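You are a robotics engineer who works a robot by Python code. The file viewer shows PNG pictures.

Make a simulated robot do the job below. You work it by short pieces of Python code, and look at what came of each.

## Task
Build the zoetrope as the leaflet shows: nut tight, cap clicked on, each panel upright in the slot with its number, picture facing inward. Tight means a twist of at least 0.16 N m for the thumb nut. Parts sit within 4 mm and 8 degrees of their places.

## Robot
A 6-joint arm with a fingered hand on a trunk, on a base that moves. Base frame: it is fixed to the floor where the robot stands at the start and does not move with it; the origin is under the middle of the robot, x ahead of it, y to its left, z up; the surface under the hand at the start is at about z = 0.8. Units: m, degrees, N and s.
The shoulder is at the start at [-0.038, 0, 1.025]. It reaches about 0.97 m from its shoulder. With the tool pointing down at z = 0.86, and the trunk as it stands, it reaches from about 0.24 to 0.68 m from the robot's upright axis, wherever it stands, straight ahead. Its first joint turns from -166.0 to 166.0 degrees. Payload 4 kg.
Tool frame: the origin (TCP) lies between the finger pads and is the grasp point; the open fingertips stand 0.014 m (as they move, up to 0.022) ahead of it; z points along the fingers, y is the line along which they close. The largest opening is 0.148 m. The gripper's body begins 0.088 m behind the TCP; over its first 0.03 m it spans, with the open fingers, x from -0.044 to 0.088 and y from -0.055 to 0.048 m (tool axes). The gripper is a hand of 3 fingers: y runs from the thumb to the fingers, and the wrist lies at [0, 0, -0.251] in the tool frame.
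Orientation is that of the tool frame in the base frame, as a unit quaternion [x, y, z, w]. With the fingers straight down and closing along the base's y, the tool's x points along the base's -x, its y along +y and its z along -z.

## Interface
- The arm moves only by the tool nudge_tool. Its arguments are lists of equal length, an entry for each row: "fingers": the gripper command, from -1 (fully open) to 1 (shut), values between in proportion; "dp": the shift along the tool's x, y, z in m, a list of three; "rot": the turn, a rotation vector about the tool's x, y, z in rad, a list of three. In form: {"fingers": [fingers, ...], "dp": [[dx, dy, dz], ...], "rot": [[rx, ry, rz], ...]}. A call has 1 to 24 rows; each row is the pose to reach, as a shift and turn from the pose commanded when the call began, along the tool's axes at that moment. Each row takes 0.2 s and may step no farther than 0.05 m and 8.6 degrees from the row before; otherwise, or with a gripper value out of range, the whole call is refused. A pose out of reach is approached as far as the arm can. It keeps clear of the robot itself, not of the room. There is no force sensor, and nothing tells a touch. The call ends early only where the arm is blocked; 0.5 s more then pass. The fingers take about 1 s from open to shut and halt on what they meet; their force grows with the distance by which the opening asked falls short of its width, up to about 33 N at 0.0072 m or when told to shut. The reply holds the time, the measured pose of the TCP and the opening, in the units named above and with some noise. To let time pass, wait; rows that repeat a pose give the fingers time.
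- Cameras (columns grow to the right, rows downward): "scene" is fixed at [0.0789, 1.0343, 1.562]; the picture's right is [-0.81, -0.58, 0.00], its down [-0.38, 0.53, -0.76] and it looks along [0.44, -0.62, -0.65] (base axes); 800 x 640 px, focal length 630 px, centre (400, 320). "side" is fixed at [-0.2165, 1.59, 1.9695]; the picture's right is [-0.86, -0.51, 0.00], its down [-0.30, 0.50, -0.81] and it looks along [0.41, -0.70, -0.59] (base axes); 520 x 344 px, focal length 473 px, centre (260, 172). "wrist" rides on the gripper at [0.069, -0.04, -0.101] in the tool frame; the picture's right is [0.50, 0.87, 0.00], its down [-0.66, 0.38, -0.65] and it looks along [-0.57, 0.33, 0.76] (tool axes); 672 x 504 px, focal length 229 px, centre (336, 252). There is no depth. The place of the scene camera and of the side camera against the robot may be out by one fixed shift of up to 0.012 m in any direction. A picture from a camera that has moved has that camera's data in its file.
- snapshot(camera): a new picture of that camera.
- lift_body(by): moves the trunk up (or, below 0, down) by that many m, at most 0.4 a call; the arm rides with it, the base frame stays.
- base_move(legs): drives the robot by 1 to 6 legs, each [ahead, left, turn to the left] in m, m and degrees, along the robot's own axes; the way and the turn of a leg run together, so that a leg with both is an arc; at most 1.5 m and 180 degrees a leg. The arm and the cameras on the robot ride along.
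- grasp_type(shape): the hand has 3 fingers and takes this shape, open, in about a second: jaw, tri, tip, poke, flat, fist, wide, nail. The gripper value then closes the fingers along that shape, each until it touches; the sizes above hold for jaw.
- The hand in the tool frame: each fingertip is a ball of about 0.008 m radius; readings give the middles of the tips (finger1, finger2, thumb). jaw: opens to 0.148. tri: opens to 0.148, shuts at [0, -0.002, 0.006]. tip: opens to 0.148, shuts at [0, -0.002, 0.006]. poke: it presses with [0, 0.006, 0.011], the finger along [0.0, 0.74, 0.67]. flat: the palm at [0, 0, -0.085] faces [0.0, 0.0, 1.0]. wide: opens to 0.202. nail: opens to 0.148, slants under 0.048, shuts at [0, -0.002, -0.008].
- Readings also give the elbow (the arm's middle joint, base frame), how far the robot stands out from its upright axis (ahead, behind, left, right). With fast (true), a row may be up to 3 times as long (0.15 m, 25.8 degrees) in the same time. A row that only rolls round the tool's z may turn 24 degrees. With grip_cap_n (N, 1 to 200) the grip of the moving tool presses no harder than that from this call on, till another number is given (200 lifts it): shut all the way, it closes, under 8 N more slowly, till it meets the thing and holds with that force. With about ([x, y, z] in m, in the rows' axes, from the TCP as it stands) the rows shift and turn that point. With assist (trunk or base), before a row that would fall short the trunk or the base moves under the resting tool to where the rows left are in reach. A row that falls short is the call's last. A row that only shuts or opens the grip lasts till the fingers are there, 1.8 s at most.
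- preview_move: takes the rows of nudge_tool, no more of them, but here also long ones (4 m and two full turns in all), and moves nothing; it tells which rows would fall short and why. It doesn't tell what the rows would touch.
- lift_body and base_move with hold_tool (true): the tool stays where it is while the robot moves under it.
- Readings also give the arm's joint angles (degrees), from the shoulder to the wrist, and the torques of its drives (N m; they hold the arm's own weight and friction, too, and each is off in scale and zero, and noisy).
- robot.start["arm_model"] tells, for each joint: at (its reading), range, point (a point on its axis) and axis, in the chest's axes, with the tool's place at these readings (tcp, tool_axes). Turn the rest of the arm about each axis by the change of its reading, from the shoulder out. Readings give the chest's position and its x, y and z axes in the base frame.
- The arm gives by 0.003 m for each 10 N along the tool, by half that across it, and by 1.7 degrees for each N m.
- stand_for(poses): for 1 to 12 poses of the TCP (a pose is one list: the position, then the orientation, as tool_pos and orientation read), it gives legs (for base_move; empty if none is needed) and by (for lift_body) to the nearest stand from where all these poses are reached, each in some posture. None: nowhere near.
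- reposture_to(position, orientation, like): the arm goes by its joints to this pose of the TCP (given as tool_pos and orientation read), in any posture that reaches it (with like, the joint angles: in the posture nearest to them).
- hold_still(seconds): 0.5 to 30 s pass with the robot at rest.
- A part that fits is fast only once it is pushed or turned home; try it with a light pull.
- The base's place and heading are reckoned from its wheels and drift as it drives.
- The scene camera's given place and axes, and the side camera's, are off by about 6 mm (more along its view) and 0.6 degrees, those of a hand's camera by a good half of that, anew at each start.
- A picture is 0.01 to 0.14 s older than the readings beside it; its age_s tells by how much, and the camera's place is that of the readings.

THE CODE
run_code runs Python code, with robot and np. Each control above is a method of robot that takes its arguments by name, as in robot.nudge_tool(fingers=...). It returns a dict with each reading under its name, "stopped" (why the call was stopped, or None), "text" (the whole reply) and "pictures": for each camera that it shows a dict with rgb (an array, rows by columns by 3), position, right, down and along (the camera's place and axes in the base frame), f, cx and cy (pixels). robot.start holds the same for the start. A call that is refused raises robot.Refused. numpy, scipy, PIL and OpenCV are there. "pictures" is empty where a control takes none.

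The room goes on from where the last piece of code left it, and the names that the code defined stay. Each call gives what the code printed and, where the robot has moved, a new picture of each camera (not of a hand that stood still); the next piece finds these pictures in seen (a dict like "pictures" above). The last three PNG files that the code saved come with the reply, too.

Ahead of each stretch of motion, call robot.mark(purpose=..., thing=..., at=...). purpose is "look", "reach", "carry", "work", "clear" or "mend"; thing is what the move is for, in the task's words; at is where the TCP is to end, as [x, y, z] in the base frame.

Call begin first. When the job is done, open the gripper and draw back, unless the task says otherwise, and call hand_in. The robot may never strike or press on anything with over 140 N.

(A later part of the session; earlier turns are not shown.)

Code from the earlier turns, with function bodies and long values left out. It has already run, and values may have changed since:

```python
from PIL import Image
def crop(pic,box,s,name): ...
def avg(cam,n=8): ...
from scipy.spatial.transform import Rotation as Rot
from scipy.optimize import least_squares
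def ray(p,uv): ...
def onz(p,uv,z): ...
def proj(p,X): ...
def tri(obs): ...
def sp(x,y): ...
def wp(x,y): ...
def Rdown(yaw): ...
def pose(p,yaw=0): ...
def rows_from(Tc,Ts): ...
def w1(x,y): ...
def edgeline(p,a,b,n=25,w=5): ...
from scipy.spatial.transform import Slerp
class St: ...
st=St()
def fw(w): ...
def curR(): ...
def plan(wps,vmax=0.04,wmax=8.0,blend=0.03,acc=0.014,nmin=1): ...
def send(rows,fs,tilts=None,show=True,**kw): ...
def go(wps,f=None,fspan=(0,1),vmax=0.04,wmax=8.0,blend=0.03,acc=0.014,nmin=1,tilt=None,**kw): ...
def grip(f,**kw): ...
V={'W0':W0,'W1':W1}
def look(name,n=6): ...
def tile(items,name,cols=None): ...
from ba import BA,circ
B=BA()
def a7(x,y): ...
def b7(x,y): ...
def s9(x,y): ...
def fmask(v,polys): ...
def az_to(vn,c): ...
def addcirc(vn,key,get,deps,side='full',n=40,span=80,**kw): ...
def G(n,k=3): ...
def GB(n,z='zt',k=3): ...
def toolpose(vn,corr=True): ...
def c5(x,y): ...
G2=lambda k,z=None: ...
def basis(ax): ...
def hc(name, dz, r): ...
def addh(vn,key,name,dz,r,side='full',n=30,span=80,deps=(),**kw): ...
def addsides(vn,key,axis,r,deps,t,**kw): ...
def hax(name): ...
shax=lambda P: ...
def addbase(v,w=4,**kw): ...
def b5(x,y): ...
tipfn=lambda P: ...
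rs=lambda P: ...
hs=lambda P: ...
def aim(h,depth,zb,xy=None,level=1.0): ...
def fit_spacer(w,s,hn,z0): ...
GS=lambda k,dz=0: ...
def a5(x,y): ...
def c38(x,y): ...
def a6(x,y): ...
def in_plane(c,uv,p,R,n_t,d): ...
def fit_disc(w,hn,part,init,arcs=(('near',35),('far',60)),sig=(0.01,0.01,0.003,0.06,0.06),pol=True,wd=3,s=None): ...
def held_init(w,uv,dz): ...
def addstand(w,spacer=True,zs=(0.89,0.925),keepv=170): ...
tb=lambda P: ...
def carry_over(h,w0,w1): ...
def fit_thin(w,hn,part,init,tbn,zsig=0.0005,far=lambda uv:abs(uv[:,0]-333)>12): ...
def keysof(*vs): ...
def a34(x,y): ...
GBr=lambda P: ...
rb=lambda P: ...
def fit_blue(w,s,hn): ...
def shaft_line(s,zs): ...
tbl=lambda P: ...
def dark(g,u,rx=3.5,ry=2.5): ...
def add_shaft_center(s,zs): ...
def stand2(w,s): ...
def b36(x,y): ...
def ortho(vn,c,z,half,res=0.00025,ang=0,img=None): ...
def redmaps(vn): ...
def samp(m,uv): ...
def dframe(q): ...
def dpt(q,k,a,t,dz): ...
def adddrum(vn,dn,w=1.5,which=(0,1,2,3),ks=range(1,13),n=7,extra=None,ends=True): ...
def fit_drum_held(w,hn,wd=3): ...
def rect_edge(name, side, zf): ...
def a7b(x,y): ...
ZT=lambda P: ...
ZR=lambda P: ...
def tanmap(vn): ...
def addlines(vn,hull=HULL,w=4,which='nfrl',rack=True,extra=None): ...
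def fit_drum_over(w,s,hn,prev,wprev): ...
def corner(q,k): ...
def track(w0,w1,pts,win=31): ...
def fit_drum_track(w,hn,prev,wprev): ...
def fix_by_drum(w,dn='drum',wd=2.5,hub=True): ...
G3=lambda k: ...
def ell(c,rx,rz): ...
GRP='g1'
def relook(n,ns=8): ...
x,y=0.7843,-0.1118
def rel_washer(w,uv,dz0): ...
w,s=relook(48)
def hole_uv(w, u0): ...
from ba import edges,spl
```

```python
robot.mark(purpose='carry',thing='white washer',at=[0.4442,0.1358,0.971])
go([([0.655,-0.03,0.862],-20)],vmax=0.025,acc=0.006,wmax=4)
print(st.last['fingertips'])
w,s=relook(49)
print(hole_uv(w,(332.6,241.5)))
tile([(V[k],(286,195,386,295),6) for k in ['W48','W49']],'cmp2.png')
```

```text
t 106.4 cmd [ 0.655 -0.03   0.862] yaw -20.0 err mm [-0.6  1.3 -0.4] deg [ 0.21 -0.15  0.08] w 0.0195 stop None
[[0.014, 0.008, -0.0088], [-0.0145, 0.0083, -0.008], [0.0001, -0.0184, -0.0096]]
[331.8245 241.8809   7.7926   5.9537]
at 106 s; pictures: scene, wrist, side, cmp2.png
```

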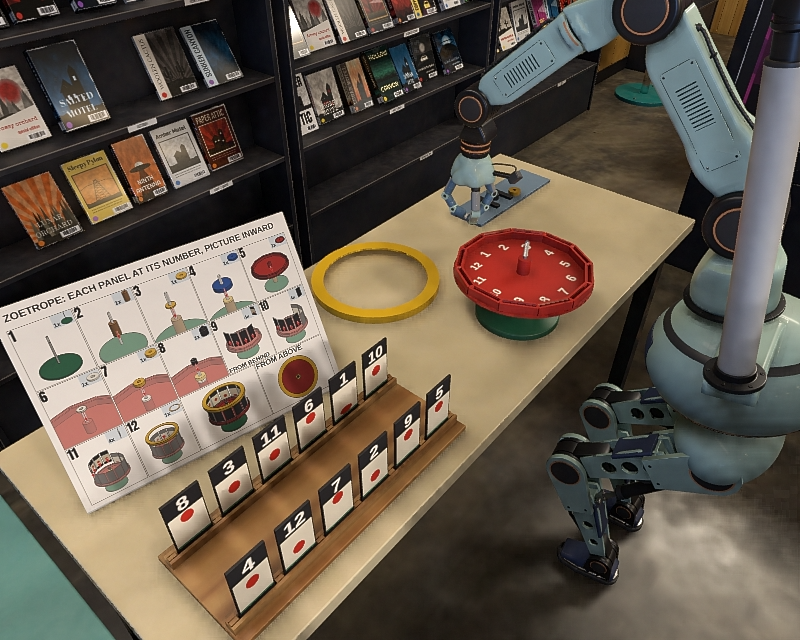

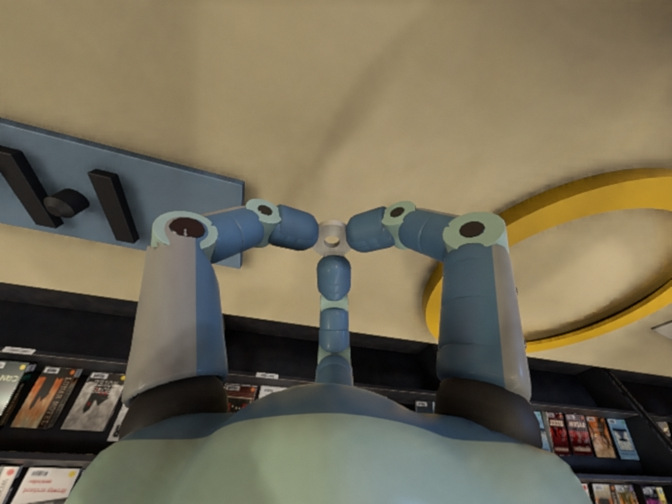

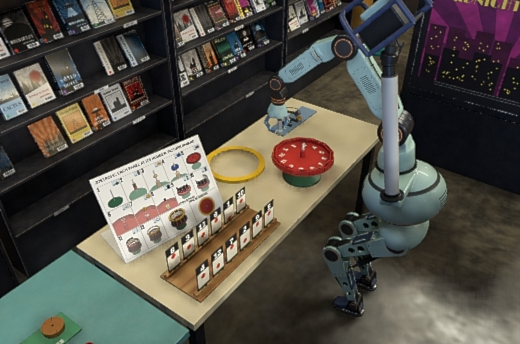

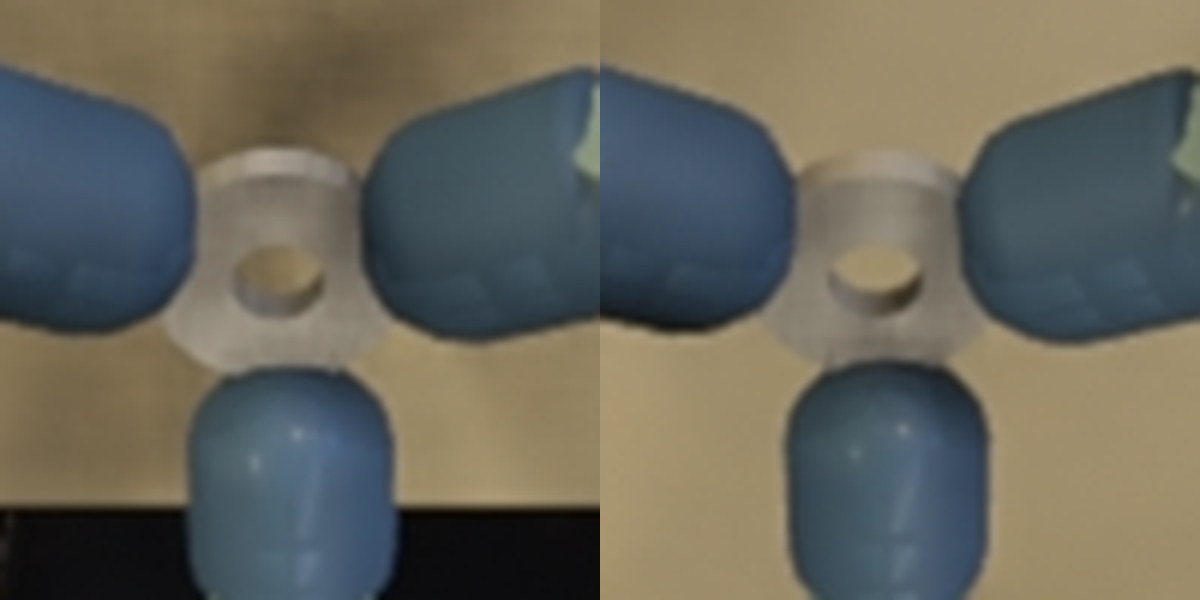

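```python
def w2b(p):
    # world (BA) -> the robot's reckoned frame
    d=B.P[GRP]; c=np.array([0.45,0.14,0]); return c+Rot.from_rotvec([0,0,-d[2]]).apply(np.array(p)-c-[d[0],d[1],0])
def b2w(p):
    d=B.P[GRP]; c=np.array([0.45,0.14,0]); return c+Rot.from_rotvec([0,0,d[2]]).apply(np.array(p)-c)+[d[0],d[1],0]
p,R=toolpose('W49'); h=held_init('W49',(331.8,241.9),0.0015); off=h[:3]-p; print(B.P['g1'],off*1000,p-st.p)
tgt=w2b(np.r_[B.P['base'][:2],0.9715]-[off[0],off[1],0]); print(tgt)
wps=[([0.60,0.015,0.955],-20),(tgt+[0.02,-0.015,0.012],-20),(tgt,-20)]
rows=plan(wps,0.03,8,0.04,0.007); dp,rot=rows_from((st.p,curR()),[(q[:3],Rdown(q[3])) for q in rows]); print(len(rows))
pv=robot.preview_move(fingers=[1]*len(dp),dp=dp,rot=rot); print(pv['text'])
```

```text
[0.0007 0.0006 0.0009] [-0.3765 -1.5283  1.5   ] [0.0006 0.0006 0.0005]
[0.4439 0.1367 0.9715]
15
every row is in reach
fingertips at the last pose, as now bent (base frame): [[0.432, 0.148, 0.98], [0.459, 0.139, 0.979], [0.437, 0.119, 0.98]]
at 106 s; pictures: scene, wrist, side
```

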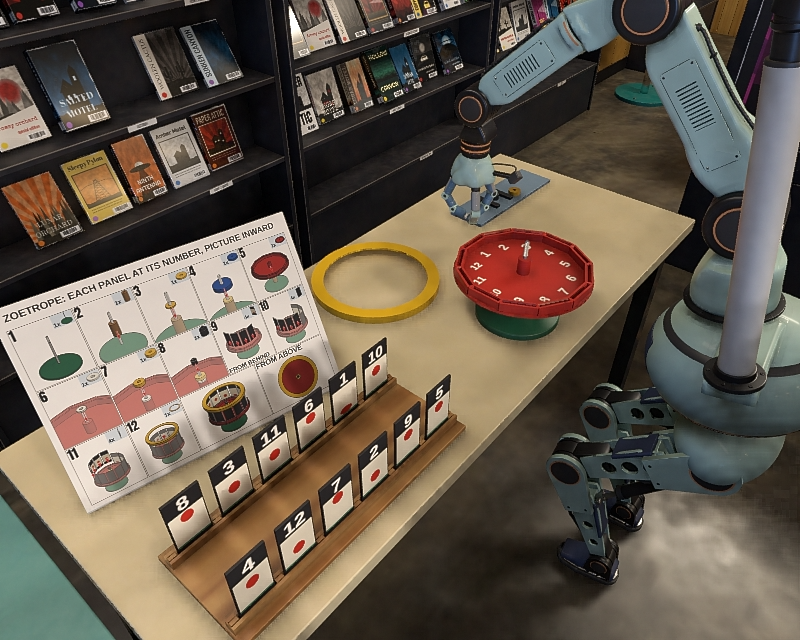

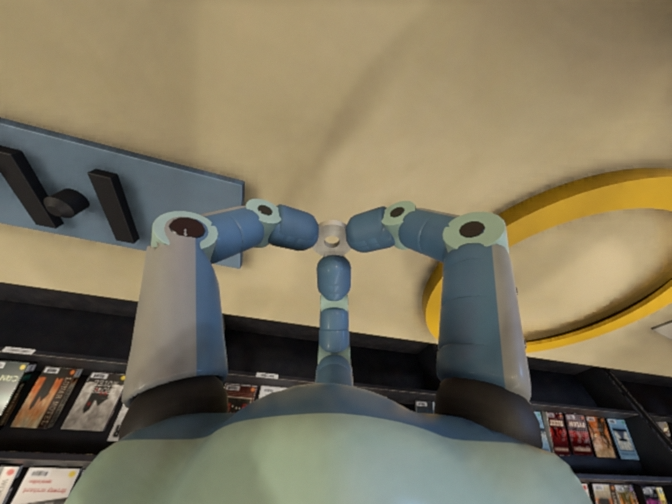

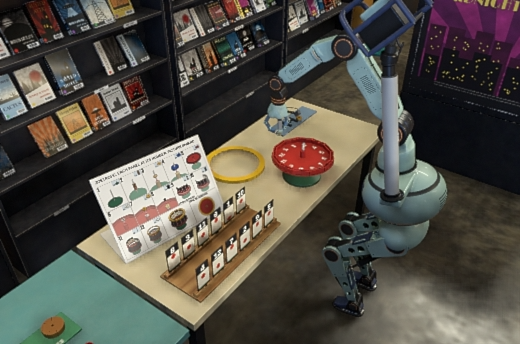

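```python
robot.mark(purpose='carry',thing='white washer',at=[float(v) for v in tgt])
send(rows,[1]*len(rows),grip_cap_n=2)
print(st.last['fingertips'],st.last['joint angles'])
w,s=relook(50)
print(hole_uv(w,(332.6,241.5)))
tile([(V[k],(276,175,396,295),6) for k in ['W49','W50']],'cmp2.png')
```

```text
t 109.7 cmd [0.4439 0.1367 0.9715] yaw -20.0 err mm [ 0.5  0.6 -0.6] deg [ 0.11 -0.02  0.08] w 0.0188 stop None
[[0.0134, 0.0066, -0.0083], [-0.0138, 0.0069, -0.0085], [-0.0001, -0.0192, -0.0087]] [-37.3, -6.1, 0.0, 123.8, -7.9, 54.0, -28.3]
[331.6308 240.8837   7.6233   6.0955]
at 110 s; pictures: scene, wrist, side, cmp2.png
```

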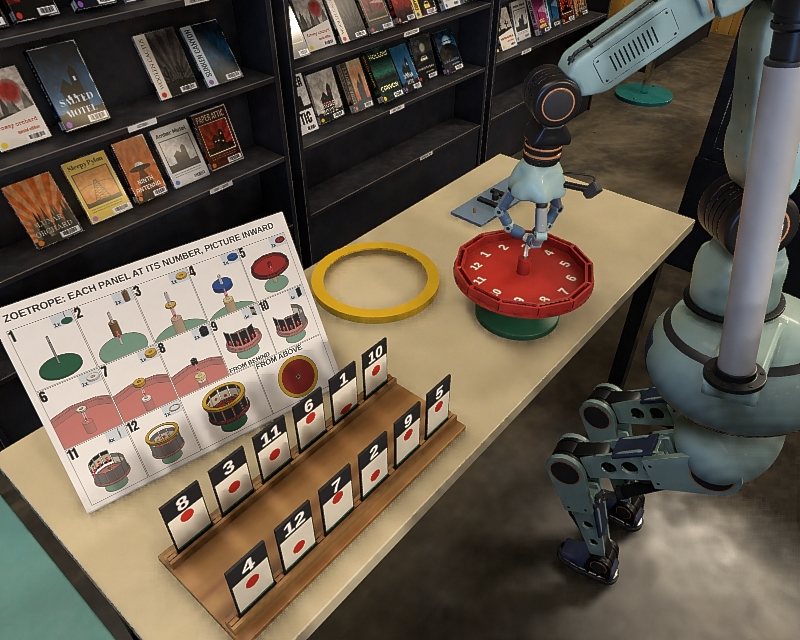

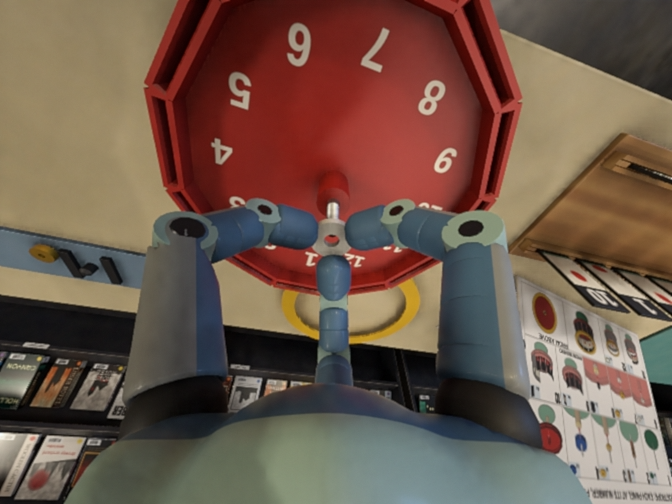

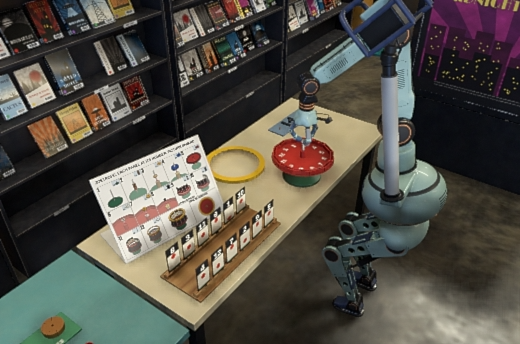

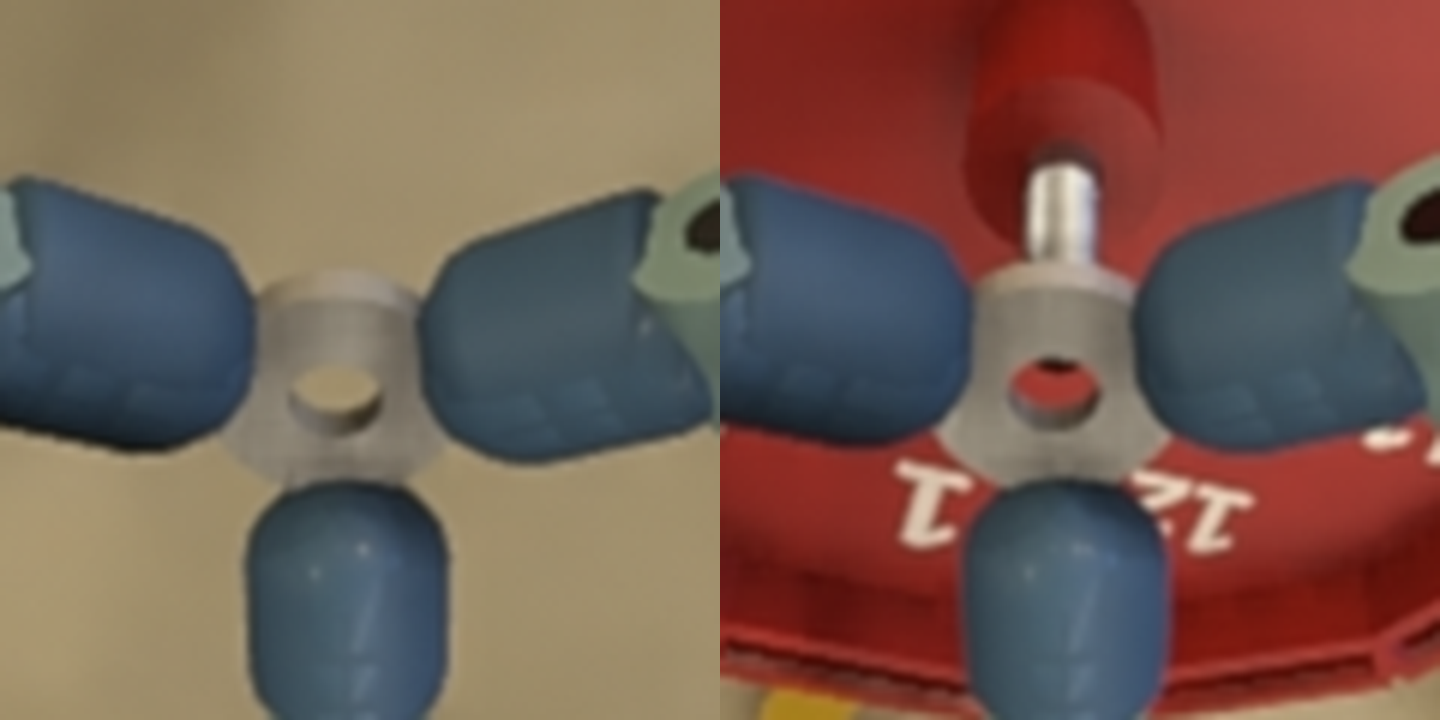

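```python
B.add('tw',[0.004])
fix_by_drum(w)
SH=lambda P:(np.r_[P['base'][:2],0.],np.array([0,0,1.]))
addsides(w,'sh',SH,lambda P:P['rsh'][1],['base','rsh'],np.linspace(0.934,0.944,5),w=1.5)
B.run(['n_'+w],keysof(w),ws=(None,1.5)); B.report(['n_'+w],keysof(w))
p,R=toolpose(w); print('tool',p,(p-st.p)*1000)
fit_thin(w,'h50','white',held_init(w,(331.6,240.9),0.0012),'tw',zsig=0.001,far=lambda uv:(abs(uv[:,0]-333)>12)&(uv[:,1]>246))
kk=[k for k in keysof(w) if k[1] in('hi','hi3','hb','hf')]
B.run(['h50'],kk); B.report(['h50'],kk); print(R.inv().apply(B.P['h50'][:3]-p)*1000)
print(aim(B.P['h50'],0.004,B.P['ztip'][0]))
tt=np.linspace(0,2*np.pi,24)
Image.fromarray(B.draw(w,np.array((296,165,372,275)),9,extra=[circ(*B.P['base'][:2],B.P['ztip'][0],0.0034,tt)])).save('d.png')
```

```text
n_W50 [-0.8  -1.03  0.84 -0.92  0.44 -1.1 ] +- [0.08 0.08 0.05 0.6  0.76 0.5 ]
W50/d0:52|0.07  W50/d1:51|0.21  W50/d2:29|0.06  W50/d3:48|0.10  W50/de1:9|0.09  W50/de-1:9|0.10  W50/Tn:8|0.12  W50/Tl:4|0.42  W50/Rn:3|0.18  W50/Rr:9|0.12  W50/hubo:19|0.19
n_W50 [-0.8  -1.03  0.84 -0.92  0.46 -1.1 ] +- [0.08 0.07 0.05 0.57 0.75 0.5 ]
W50/d0:52|0.07  W50/d1:51|0.21  W50/d2:29|0.06  W50/d3:48|0.10  W50/de1:9|0.09  W50/de-1:9|0.09  W50/Tn:8|0.12  W50/Tl:4|0.42  W50/Rn:3|0.18  W50/Rr:9|0.12  W50/hubo:19|0.19  W50/sh1:5|0.18  W50/sh-1:5|0.53
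tool [0.444  0.1371 0.9719] [0.1042 0.3316 0.3924]
h50 [443.49 135.42 972.77 -75.23  -3.79] +- [ 0.47  0.11  0.64 28.14 22.68]
W50/hi:16|0.16  W50/hi3:16|0.07  W50/hb:19|0.18  W50/hf:17|0.13
[-0.0996 -1.703  -0.8813]
mouth off mm [-0.42 -0.34  6.42] lean deg [-4.31 -0.22]
(array([0.4445, 0.1371, 0.9651]), Rotation.from_matrix(array([[ 0.9972, -0.0001,  0.075 ],
                            [-0.0001,  1.    ,  0.0038],
                            [-0.075 , -0.0038,  0.9972]])))
at 110 s; pictures: d.png
```

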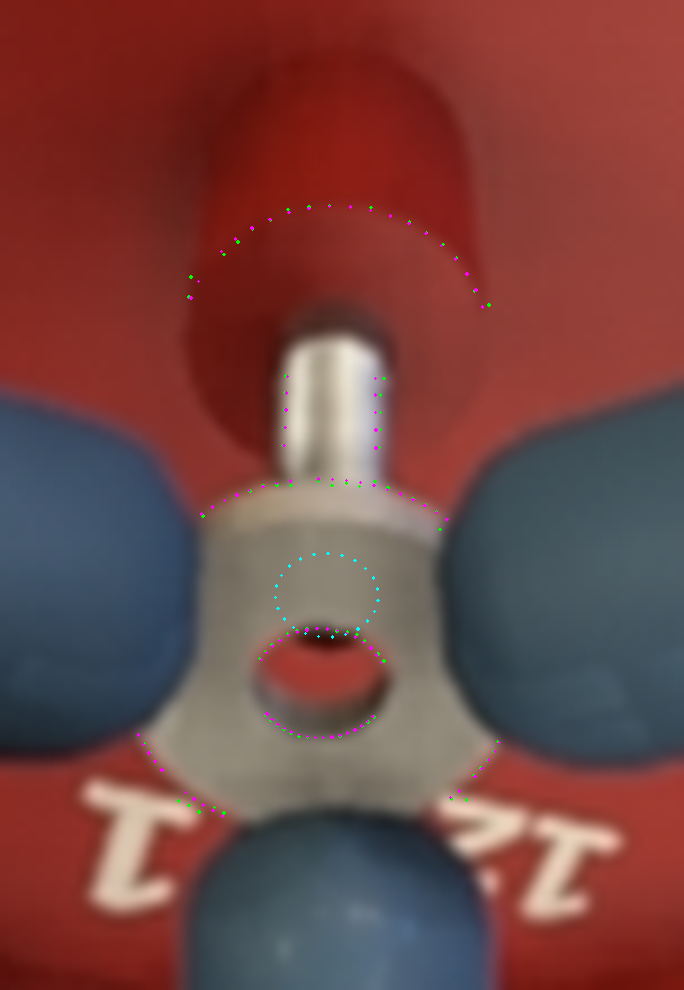

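```python
pc,tl=aim(B.P['h50'],0.004,B.P['ztip'][0]+0.0018,xy=[0.4448,0.1360],level=0.6)
robot.mark(purpose='carry',thing='white washer',at=[float(v) for v in pc])
go([(pc,-20)],tilt=tl,nmin=2,acc=0.004)
w,s=relook(51)
fix_by_drum(w)
p,R=toolpose(w); print('tool',p,(p-st.p)*1000)
h0=carry_over(B.P['h50'],'W50',w)
fit_thin(w,'h51','white',h0,'tw',zsig=0.0007,far=lambda uv:(abs(uv[:,0]-333)>12)&(uv[:,1]>246))
kk=[k for k in keysof(w) if k[1] in('hi','hi3','hb','hf')]
B.run(['h51'],kk); B.report(['h51'],kk); print(R.inv().apply(B.P['h51'][:3]-p)*1000)
aim(B.P['h51'],0.004,B.P['ztip'][0])
Image.fromarray(B.draw(w,np.array((296,165,372,275)),9,extra=[circ(*B.P['base'][:2],B.P['ztip'][0],0.0034,tt)])).save('d.png')
```

```text
mouth off mm [-1.01 -0.57  4.62] lean deg [-4.31 -0.22]
t 110.5 cmd [0.445  0.1373 0.9669] yaw -20.0 err mm [0.6 0.4 0.8] deg [ 0.46 -0.08  0.18] w 0.0185 stop None
n_W51 [-1.29 -0.81 -0.57  0.24  2.05 -1.51] +- [0.08 0.07 0.05 0.56 0.74 0.46]
W51/d0:53|0.09  W51/d1:52|0.23  W51/d2:30|0.06  W51/d3:48|0.08  W51/de1:9|0.16  W51/de-1:11|0.14  W51/Tn:7|0.11  W51/Tl:4|0.24  W51/Rn:4|0.10  W51/Rr:9|0.11  W51/hubo:19|0.20
tool [0.4448 0.1368 0.9675] [-0.1793 -0.4685  0.6681]
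h51 [444.68 135.5  968.32  35.38  14.54] +- [ 0.4   0.11  0.58 20.93 18.32]
W51/hi:16|0.42  W51/hi3:16|0.08  W51/hb:20|0.14  W51/hf:19|0.05
[-0.2793 -1.3061 -0.7883]
mouth off mm [ 0.32 -0.33  1.97] lean deg [2.03 0.83]
at 110 s; pictures: scene, wrist, side, d.png
```

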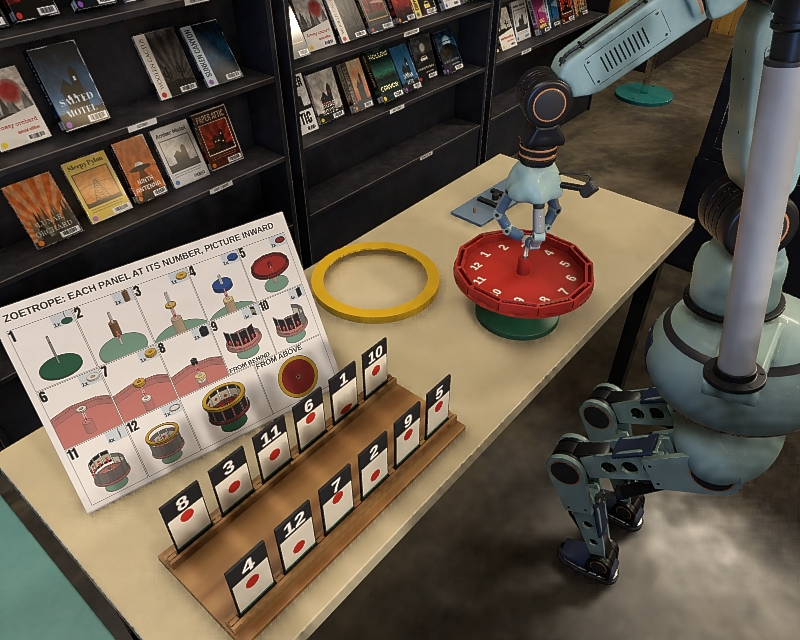

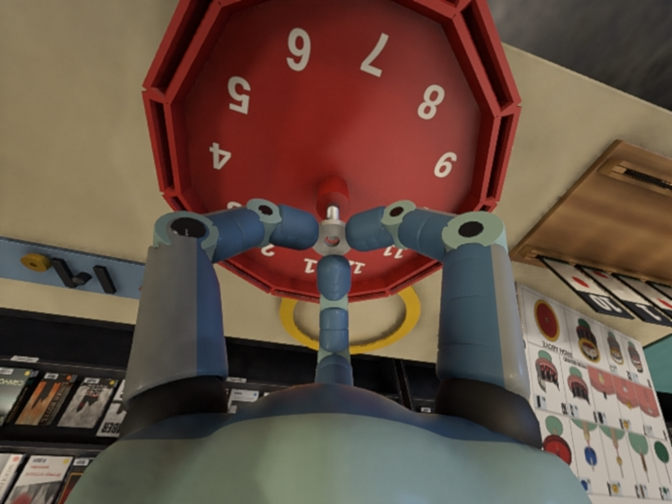

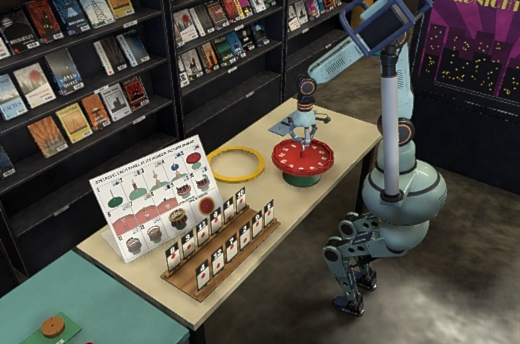

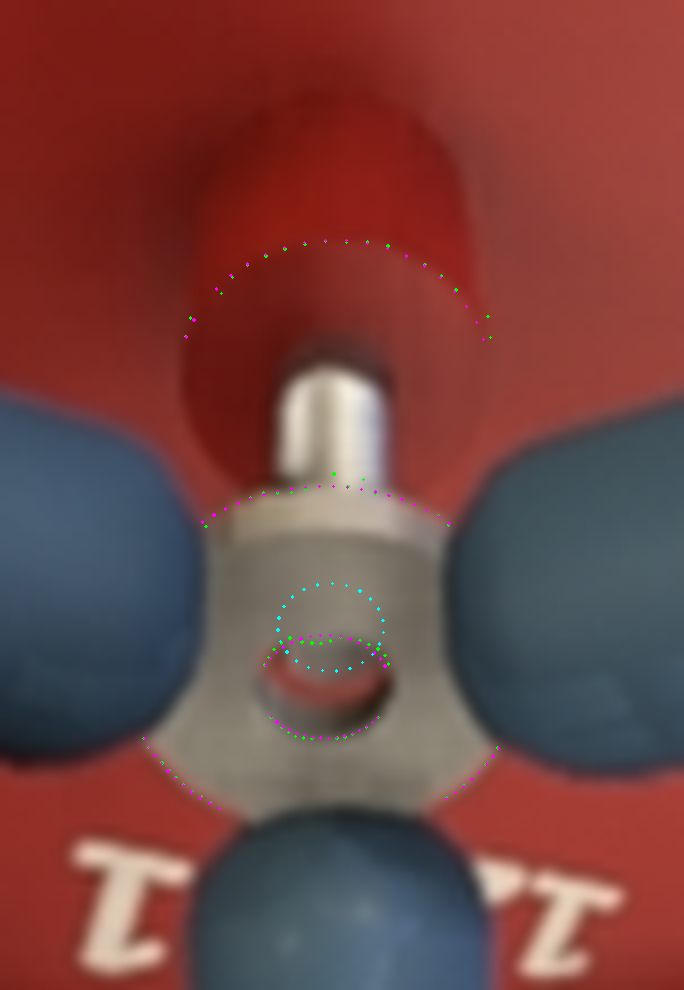

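```python
p0=st.p+[0.0001,0.0004,0]
robot.mark(purpose='carry',thing='white washer',at=[float(p0[0]),float(p0[1]),0.933])
send(np.array([np.r_[p0+[0,0,dz],-20] for dz in (-0.001,-0.003,-0.0055,-0.009)]),[1]*4)
w,s=relook(52)
crop(V[w],(276,175,396,295),7,'d.png')
```

```text
t 111.6 cmd [0.4451 0.1377 0.9579] yaw -20.0 err mm [ 0.4 -0.8  0.1] deg [ 0.46 -0.08  0.18] w 0.0194 stop None
at 112 s; pictures: scene, wrist, side, d.png
```

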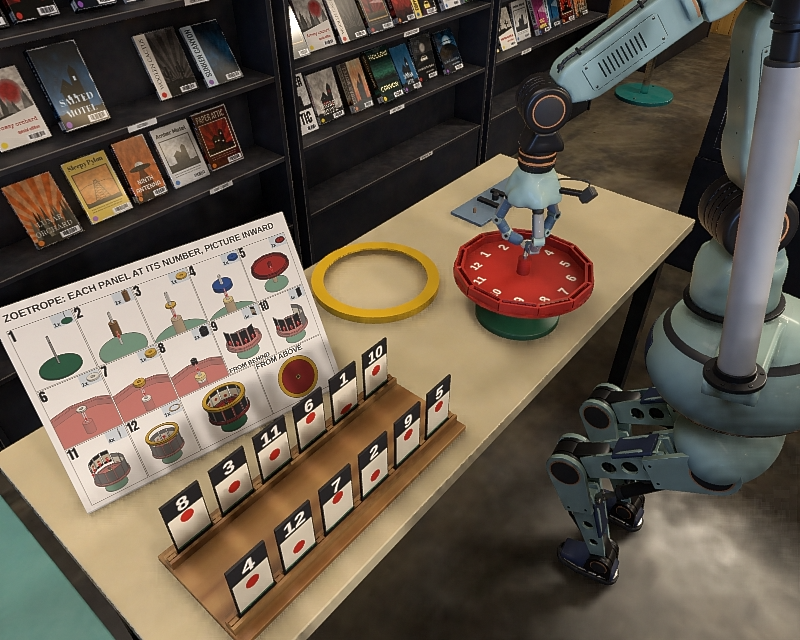

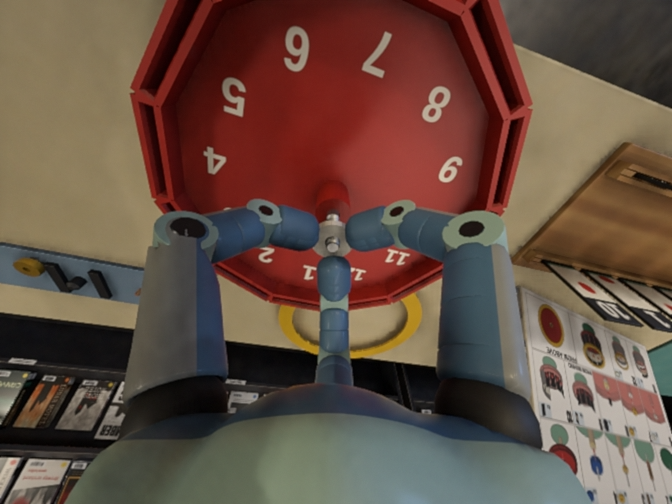

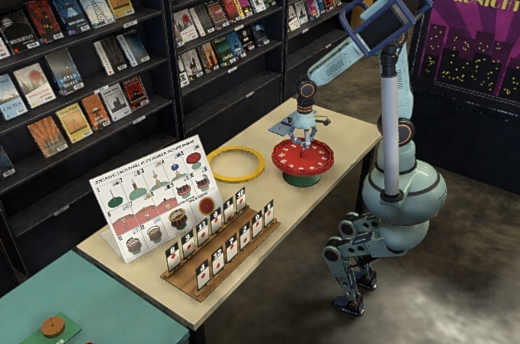

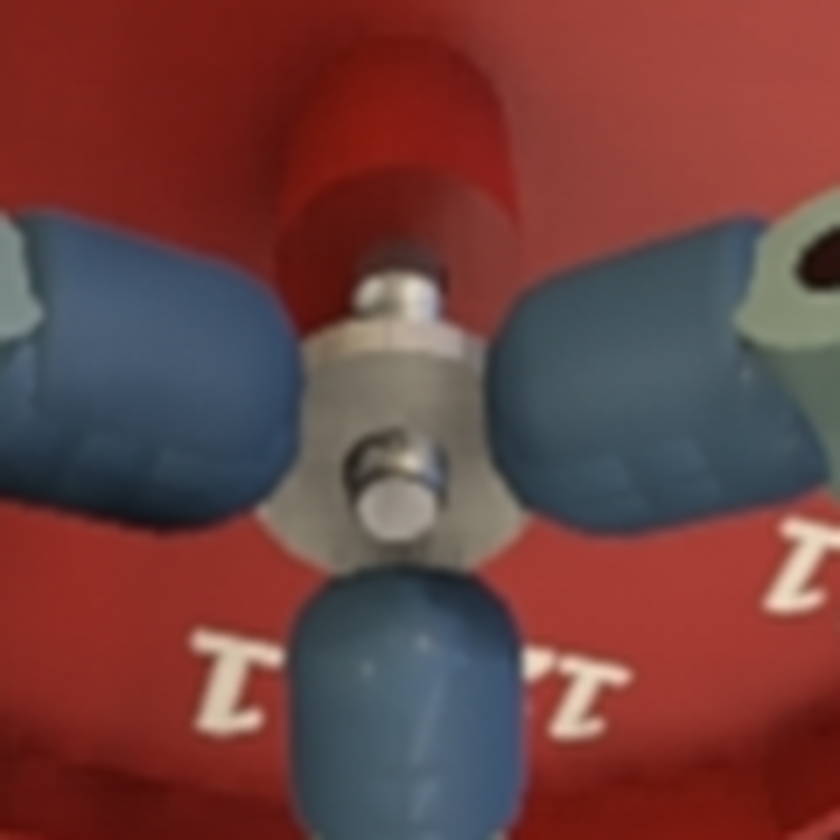

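```python
cands=[]
for k in V:
    if k[0]=='W' and k in B.views:
        c=B.cam(k); X=np.array([0.675,-0.245,0.815]); uv=proj(c,X); d=(X-c['position'])@c['along']
        if d>0 and 20<uv[0]<650 and 20<uv[1]<400: cands.append((np.linalg.norm(X-c['position']),k,uv.round()))
cands.sort(); print(cands)
ims=[ortho(k,(0.675,-0.235),0.8125,0.07,res=0.00028) for _,k,_ in cands[:8]]
tile([(im,(0,0,500,500),1) for im in ims],'t.png',cols=4)
```

```text
[(np.float64(0.1255782414017579), 'W13', array([70., 60.])), (np.float64(0.12579486527130687), 'W12', array([69., 56.])), (np.float64(0.14410406645382226), 'W14', array([127.,  66.])), (np.float64(0.15928109757398665), 'W11', array([164.,  67.])), (np.float64(0.16298865782437075), 'W3', array([476., 142.])), (np.float64(0.17919869672764938), 'W5', array([539., 129.])), (np.float64(0.17930102347454227), 'W4', array([541., 127.])), (np.float64(0.23675487899684056), 'W2', array([433., 128.])), (np.float64(0.31096100745727157), 'W24', array([301., 384.])), (np.float64(0.31788477299248175), 'W30', array([151., 348.])), (np.float64(0.3292141978917072), 'W23', array([302., 342.])), (np.float64(0.3470145655658798), 'W29', array([182., 293.])), (np.float64(0.43889744730179464), 'W31', array([184., 221.])), (np.float64(0.49843208460430133), 'W1', array([128., 114.])), (np.float64(0.5384637378638865), 'W52', array([ 51., 274.])), (np.float64(0.5428898789280422), 'W51', array([ 59., 270.])), (np.float64(0.5468366987506503), 'W50', array([ 67., 261.])), (np.float64(0.5966413774922594), 'W0', array([ 58., 141.]))]
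at 112 s; pictures: t.png
```

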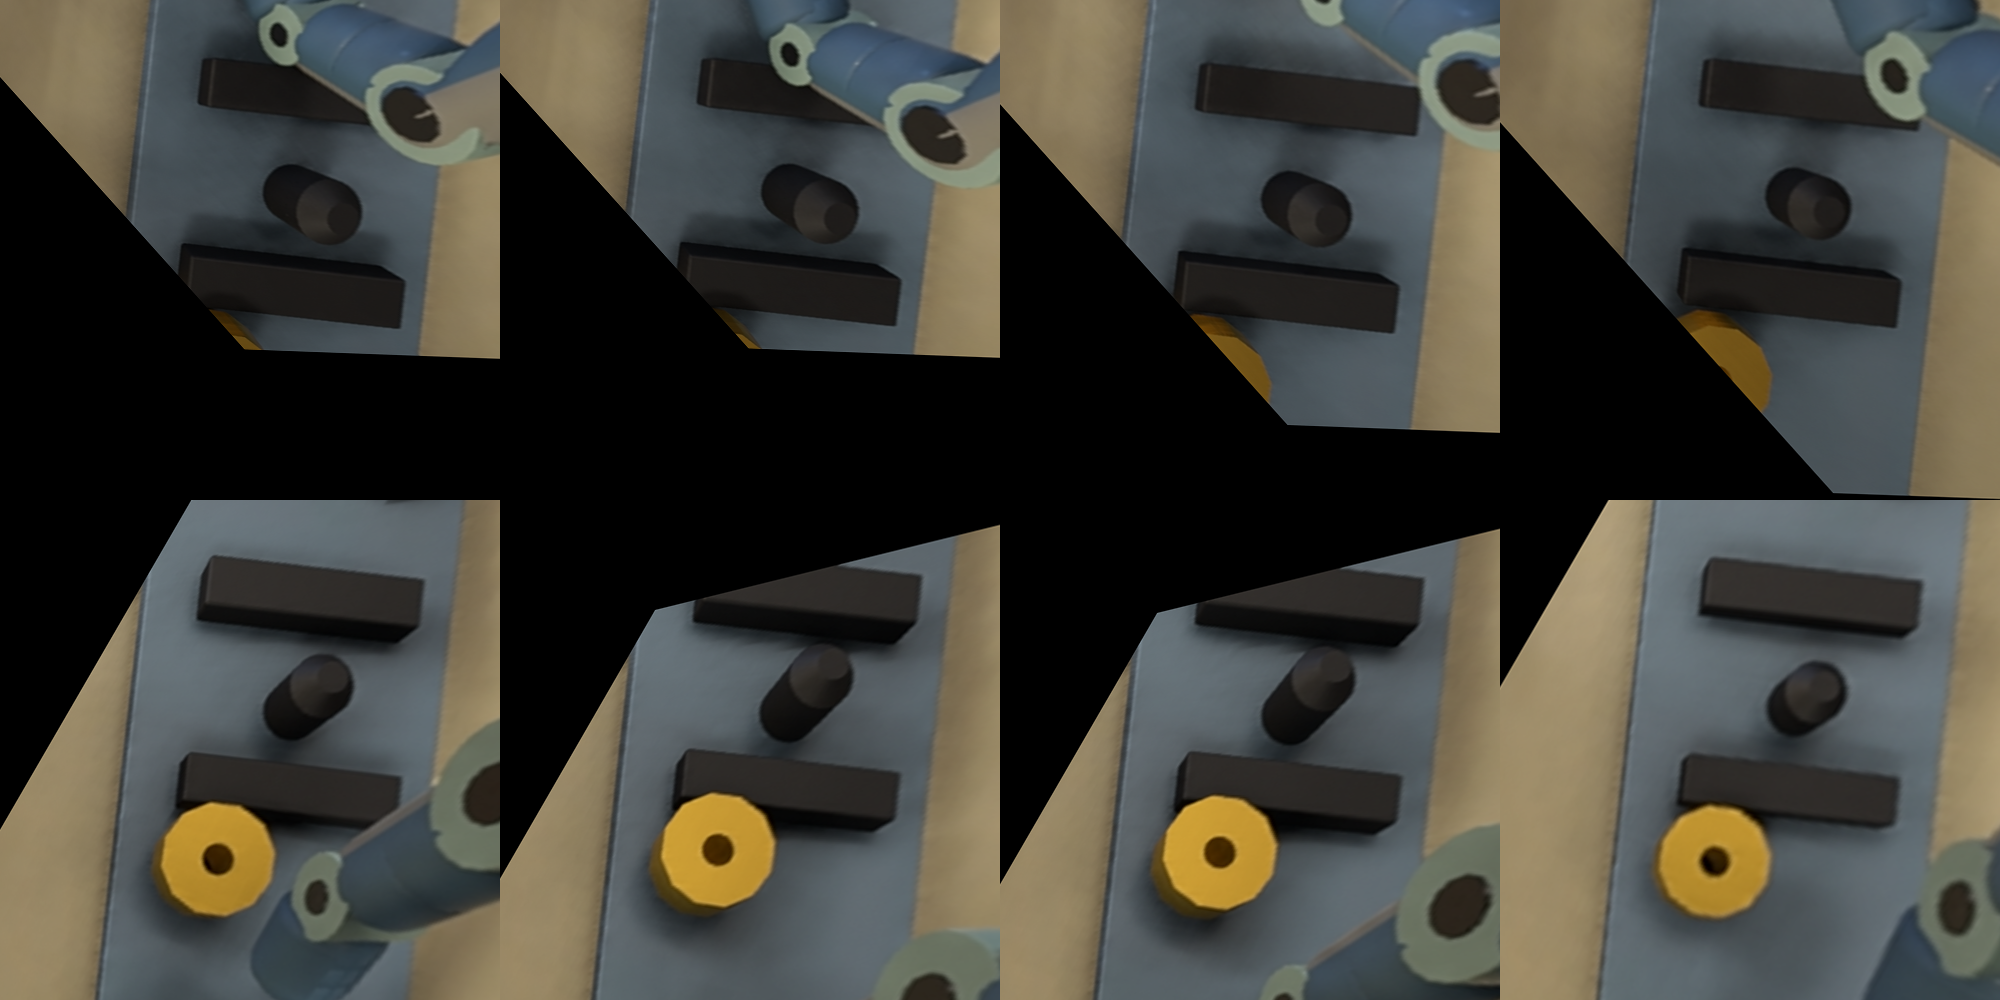

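```python
p0=st.p.copy()
robot.mark(purpose='carry',thing='white washer',at=[float(p0[0]),float(p0[1]),0.9325])
send(np.array([[p0[0]-0.0002,p0[1],z,-20] for z in (0.952,0.944,0.937,0.9335,0.9322)]),[1]*5,tilts=[Slerp([0,1],Rot.concatenate([st.tilt,Rot.identity()]))(a) for a in (0.2,0.5,0.8,1,1)])
robot.mark(purpose='clear',thing='white washer',at=[float(v) for v in st.p])
r=robot.grasp_type(shape='jaw'); st.f=-1.0; st.last=r; print(r['text'])
w,s=relook(53)
tile([(V[w],(276,175,396,295),6),(V[s],(484,220,564,300),9)],'d.png')
```

```text
t 112.9 cmd [0.4449 0.1377 0.9322] yaw -20.0 err mm [-1.2 -0.2  1.4] deg [ 0.41 -0.31  0.08] w 0.0199 stop None
t: 113.8
tool_pos: [0.4448, 0.1369, 0.9316]
orientation: [0.173, 0.985, 0.001, 0.0]
width: 0.1447
shape: jaw
fingertips: [[0.0705, 0.0411, 0.0059], [-0.0699, 0.0398, 0.0072], [-0.0001, -0.0797, 0.0063]]
joint angles: [-36.5, -2.6, 0.0, 127.2, -8.6, 46.8, -28.1]
joint torques: [-0.73, -14.77, 0.16, -5.95, -0.02, 0.12, -0.03]
elbow: [0.2336, -0.0472, 1.39]
trunk travel left (down, up): [-0.175, 0.142]
robot x, y, heading: [0.1855, -0.0572, 0.2]
stands out: [0.35, 0.313, 0.335, 0.26]
chest position: [0.1175, -0.0595, 1.0304]
chest axes: [[0.9823, 0.0029, -0.1875], [-0.003, 1.0, 0.0], [0.1875, 0.0006, 0.9823]]
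at 114 s; pictures: scene, wrist, side, d.png
```

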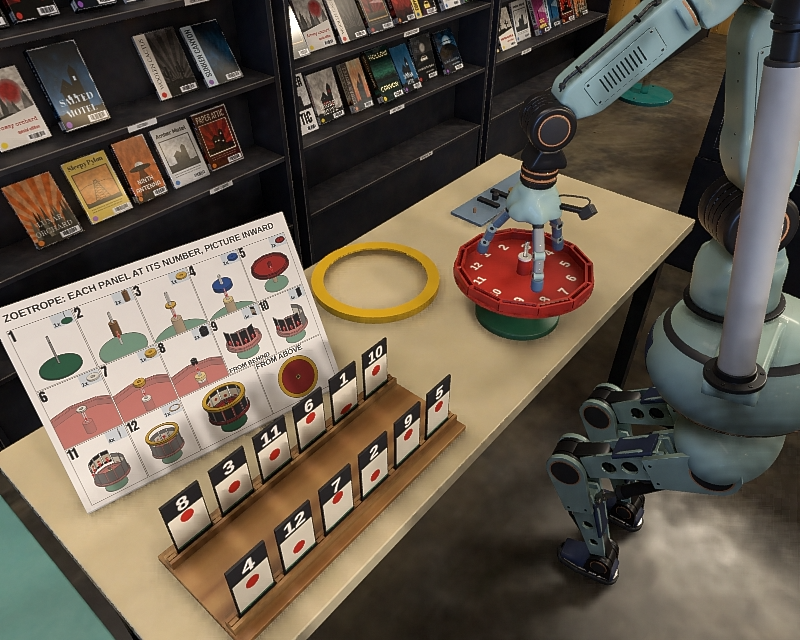

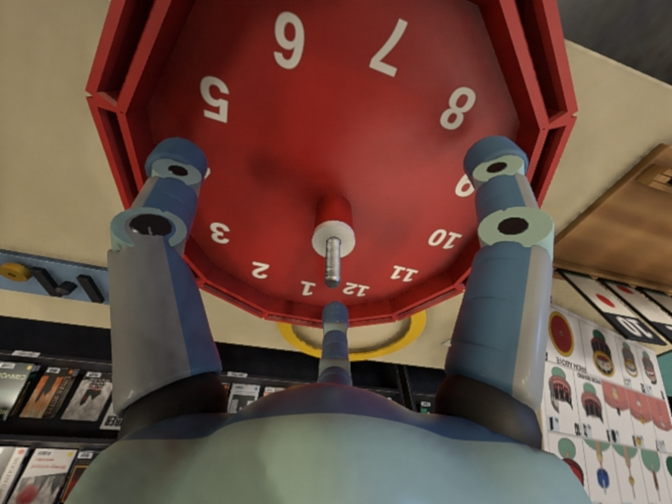

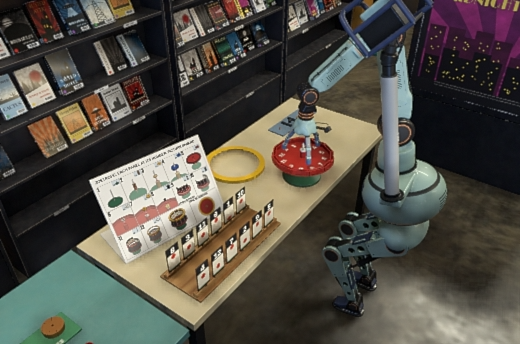

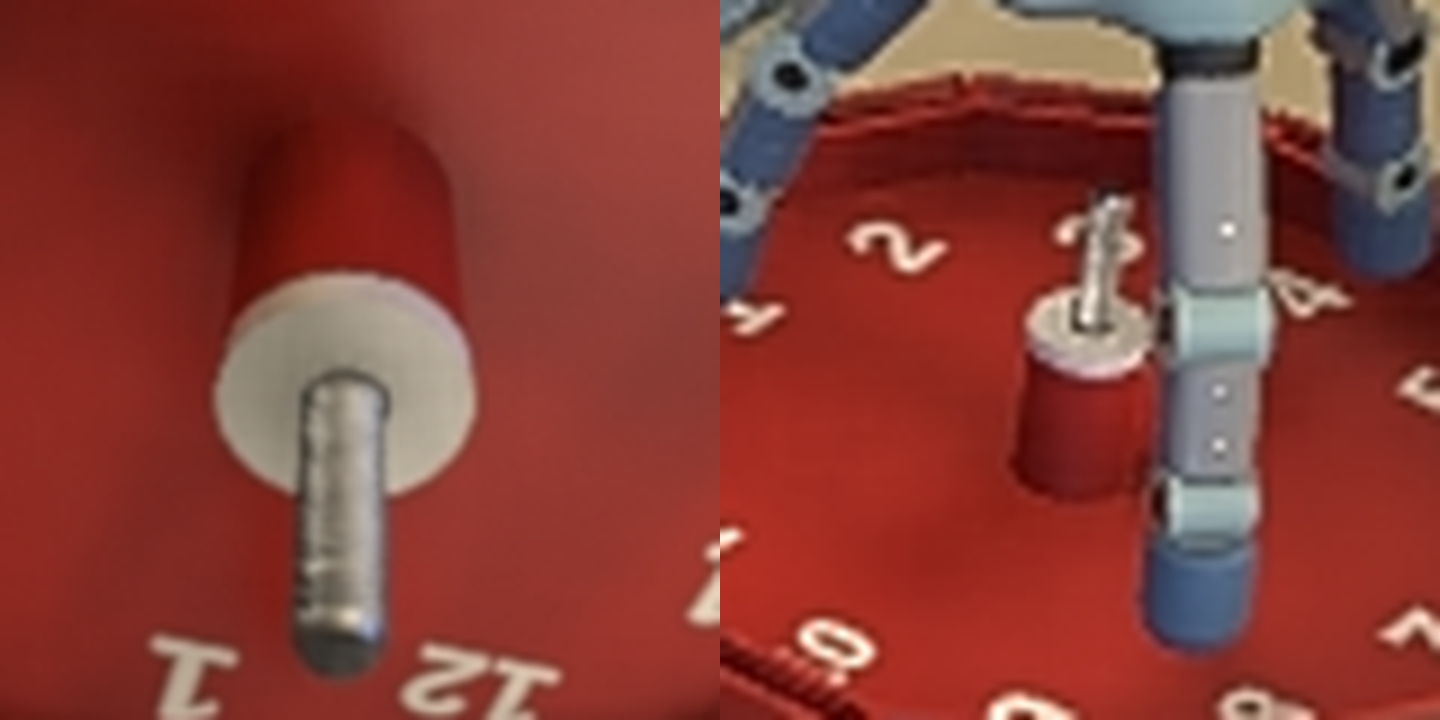

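```python
fix_by_drum(w,hub=False)
B.add('wseat',[0.4445,0.136,0.9326],[0.002,0.002,0.003])
addcirc(w,'ws',lambda P:(*P['wseat'],P['white'][3]),['wseat','white'],'far',n=30,span=100,w=2,keep=lambda uv:abs(uv[:,0]-333)>10)
B.run(['wseat'],[(w,'ws')]); B.report(['wseat'],[(w,'ws')])
n0=w2b([0.6626,-0.2672,0.848])
robot.mark(purpose='reach',thing='thumb nut',at=[float(n0[0]),float(n0[1]),0.8235])
go([([0.445,0.137,0.995],-20),([0.56,-0.08,0.975],-19),(n0+[0,0,0.03],-17),(n0,-17)],f=fw(0.042),fspan=(0.3,0.8),vmax=0.045,blend=0.04,grip_cap_n=12)
w,s=relook(54)
crop(V[w],(216,120,456,320),4.5,'d.png')
```

```text
n_W53 [-1.78 -1.72  0.61  0.6   2.5  -0.95] +- [0.06 0.05 0.04 0.49 0.66 0.55]
W53/d0:49|0.07  W53/d1:48|0.16  W53/d2:23|0.08  W53/d3:44|0.09  W53/de1:11|0.24  W53/de-1:8|0.10  W53/Tn:4|0.02  W53/Tl:4|0.38  W53/Rn:0|0.00  W53/Rr:12|0.08
wseat [444.72 136.15 933.03] +- [0.71 0.14 0.72]
W53/ws:22|0.05
t 117.3 cmd [ 0.6615 -0.268   0.848 ] yaw -17.0 err mm [ 1.4  0.3 -2.1] deg [0.24 0.08 0.45] w 0.0425 stop None
at 117 s; pictures: scene, wrist, side, d.png
```

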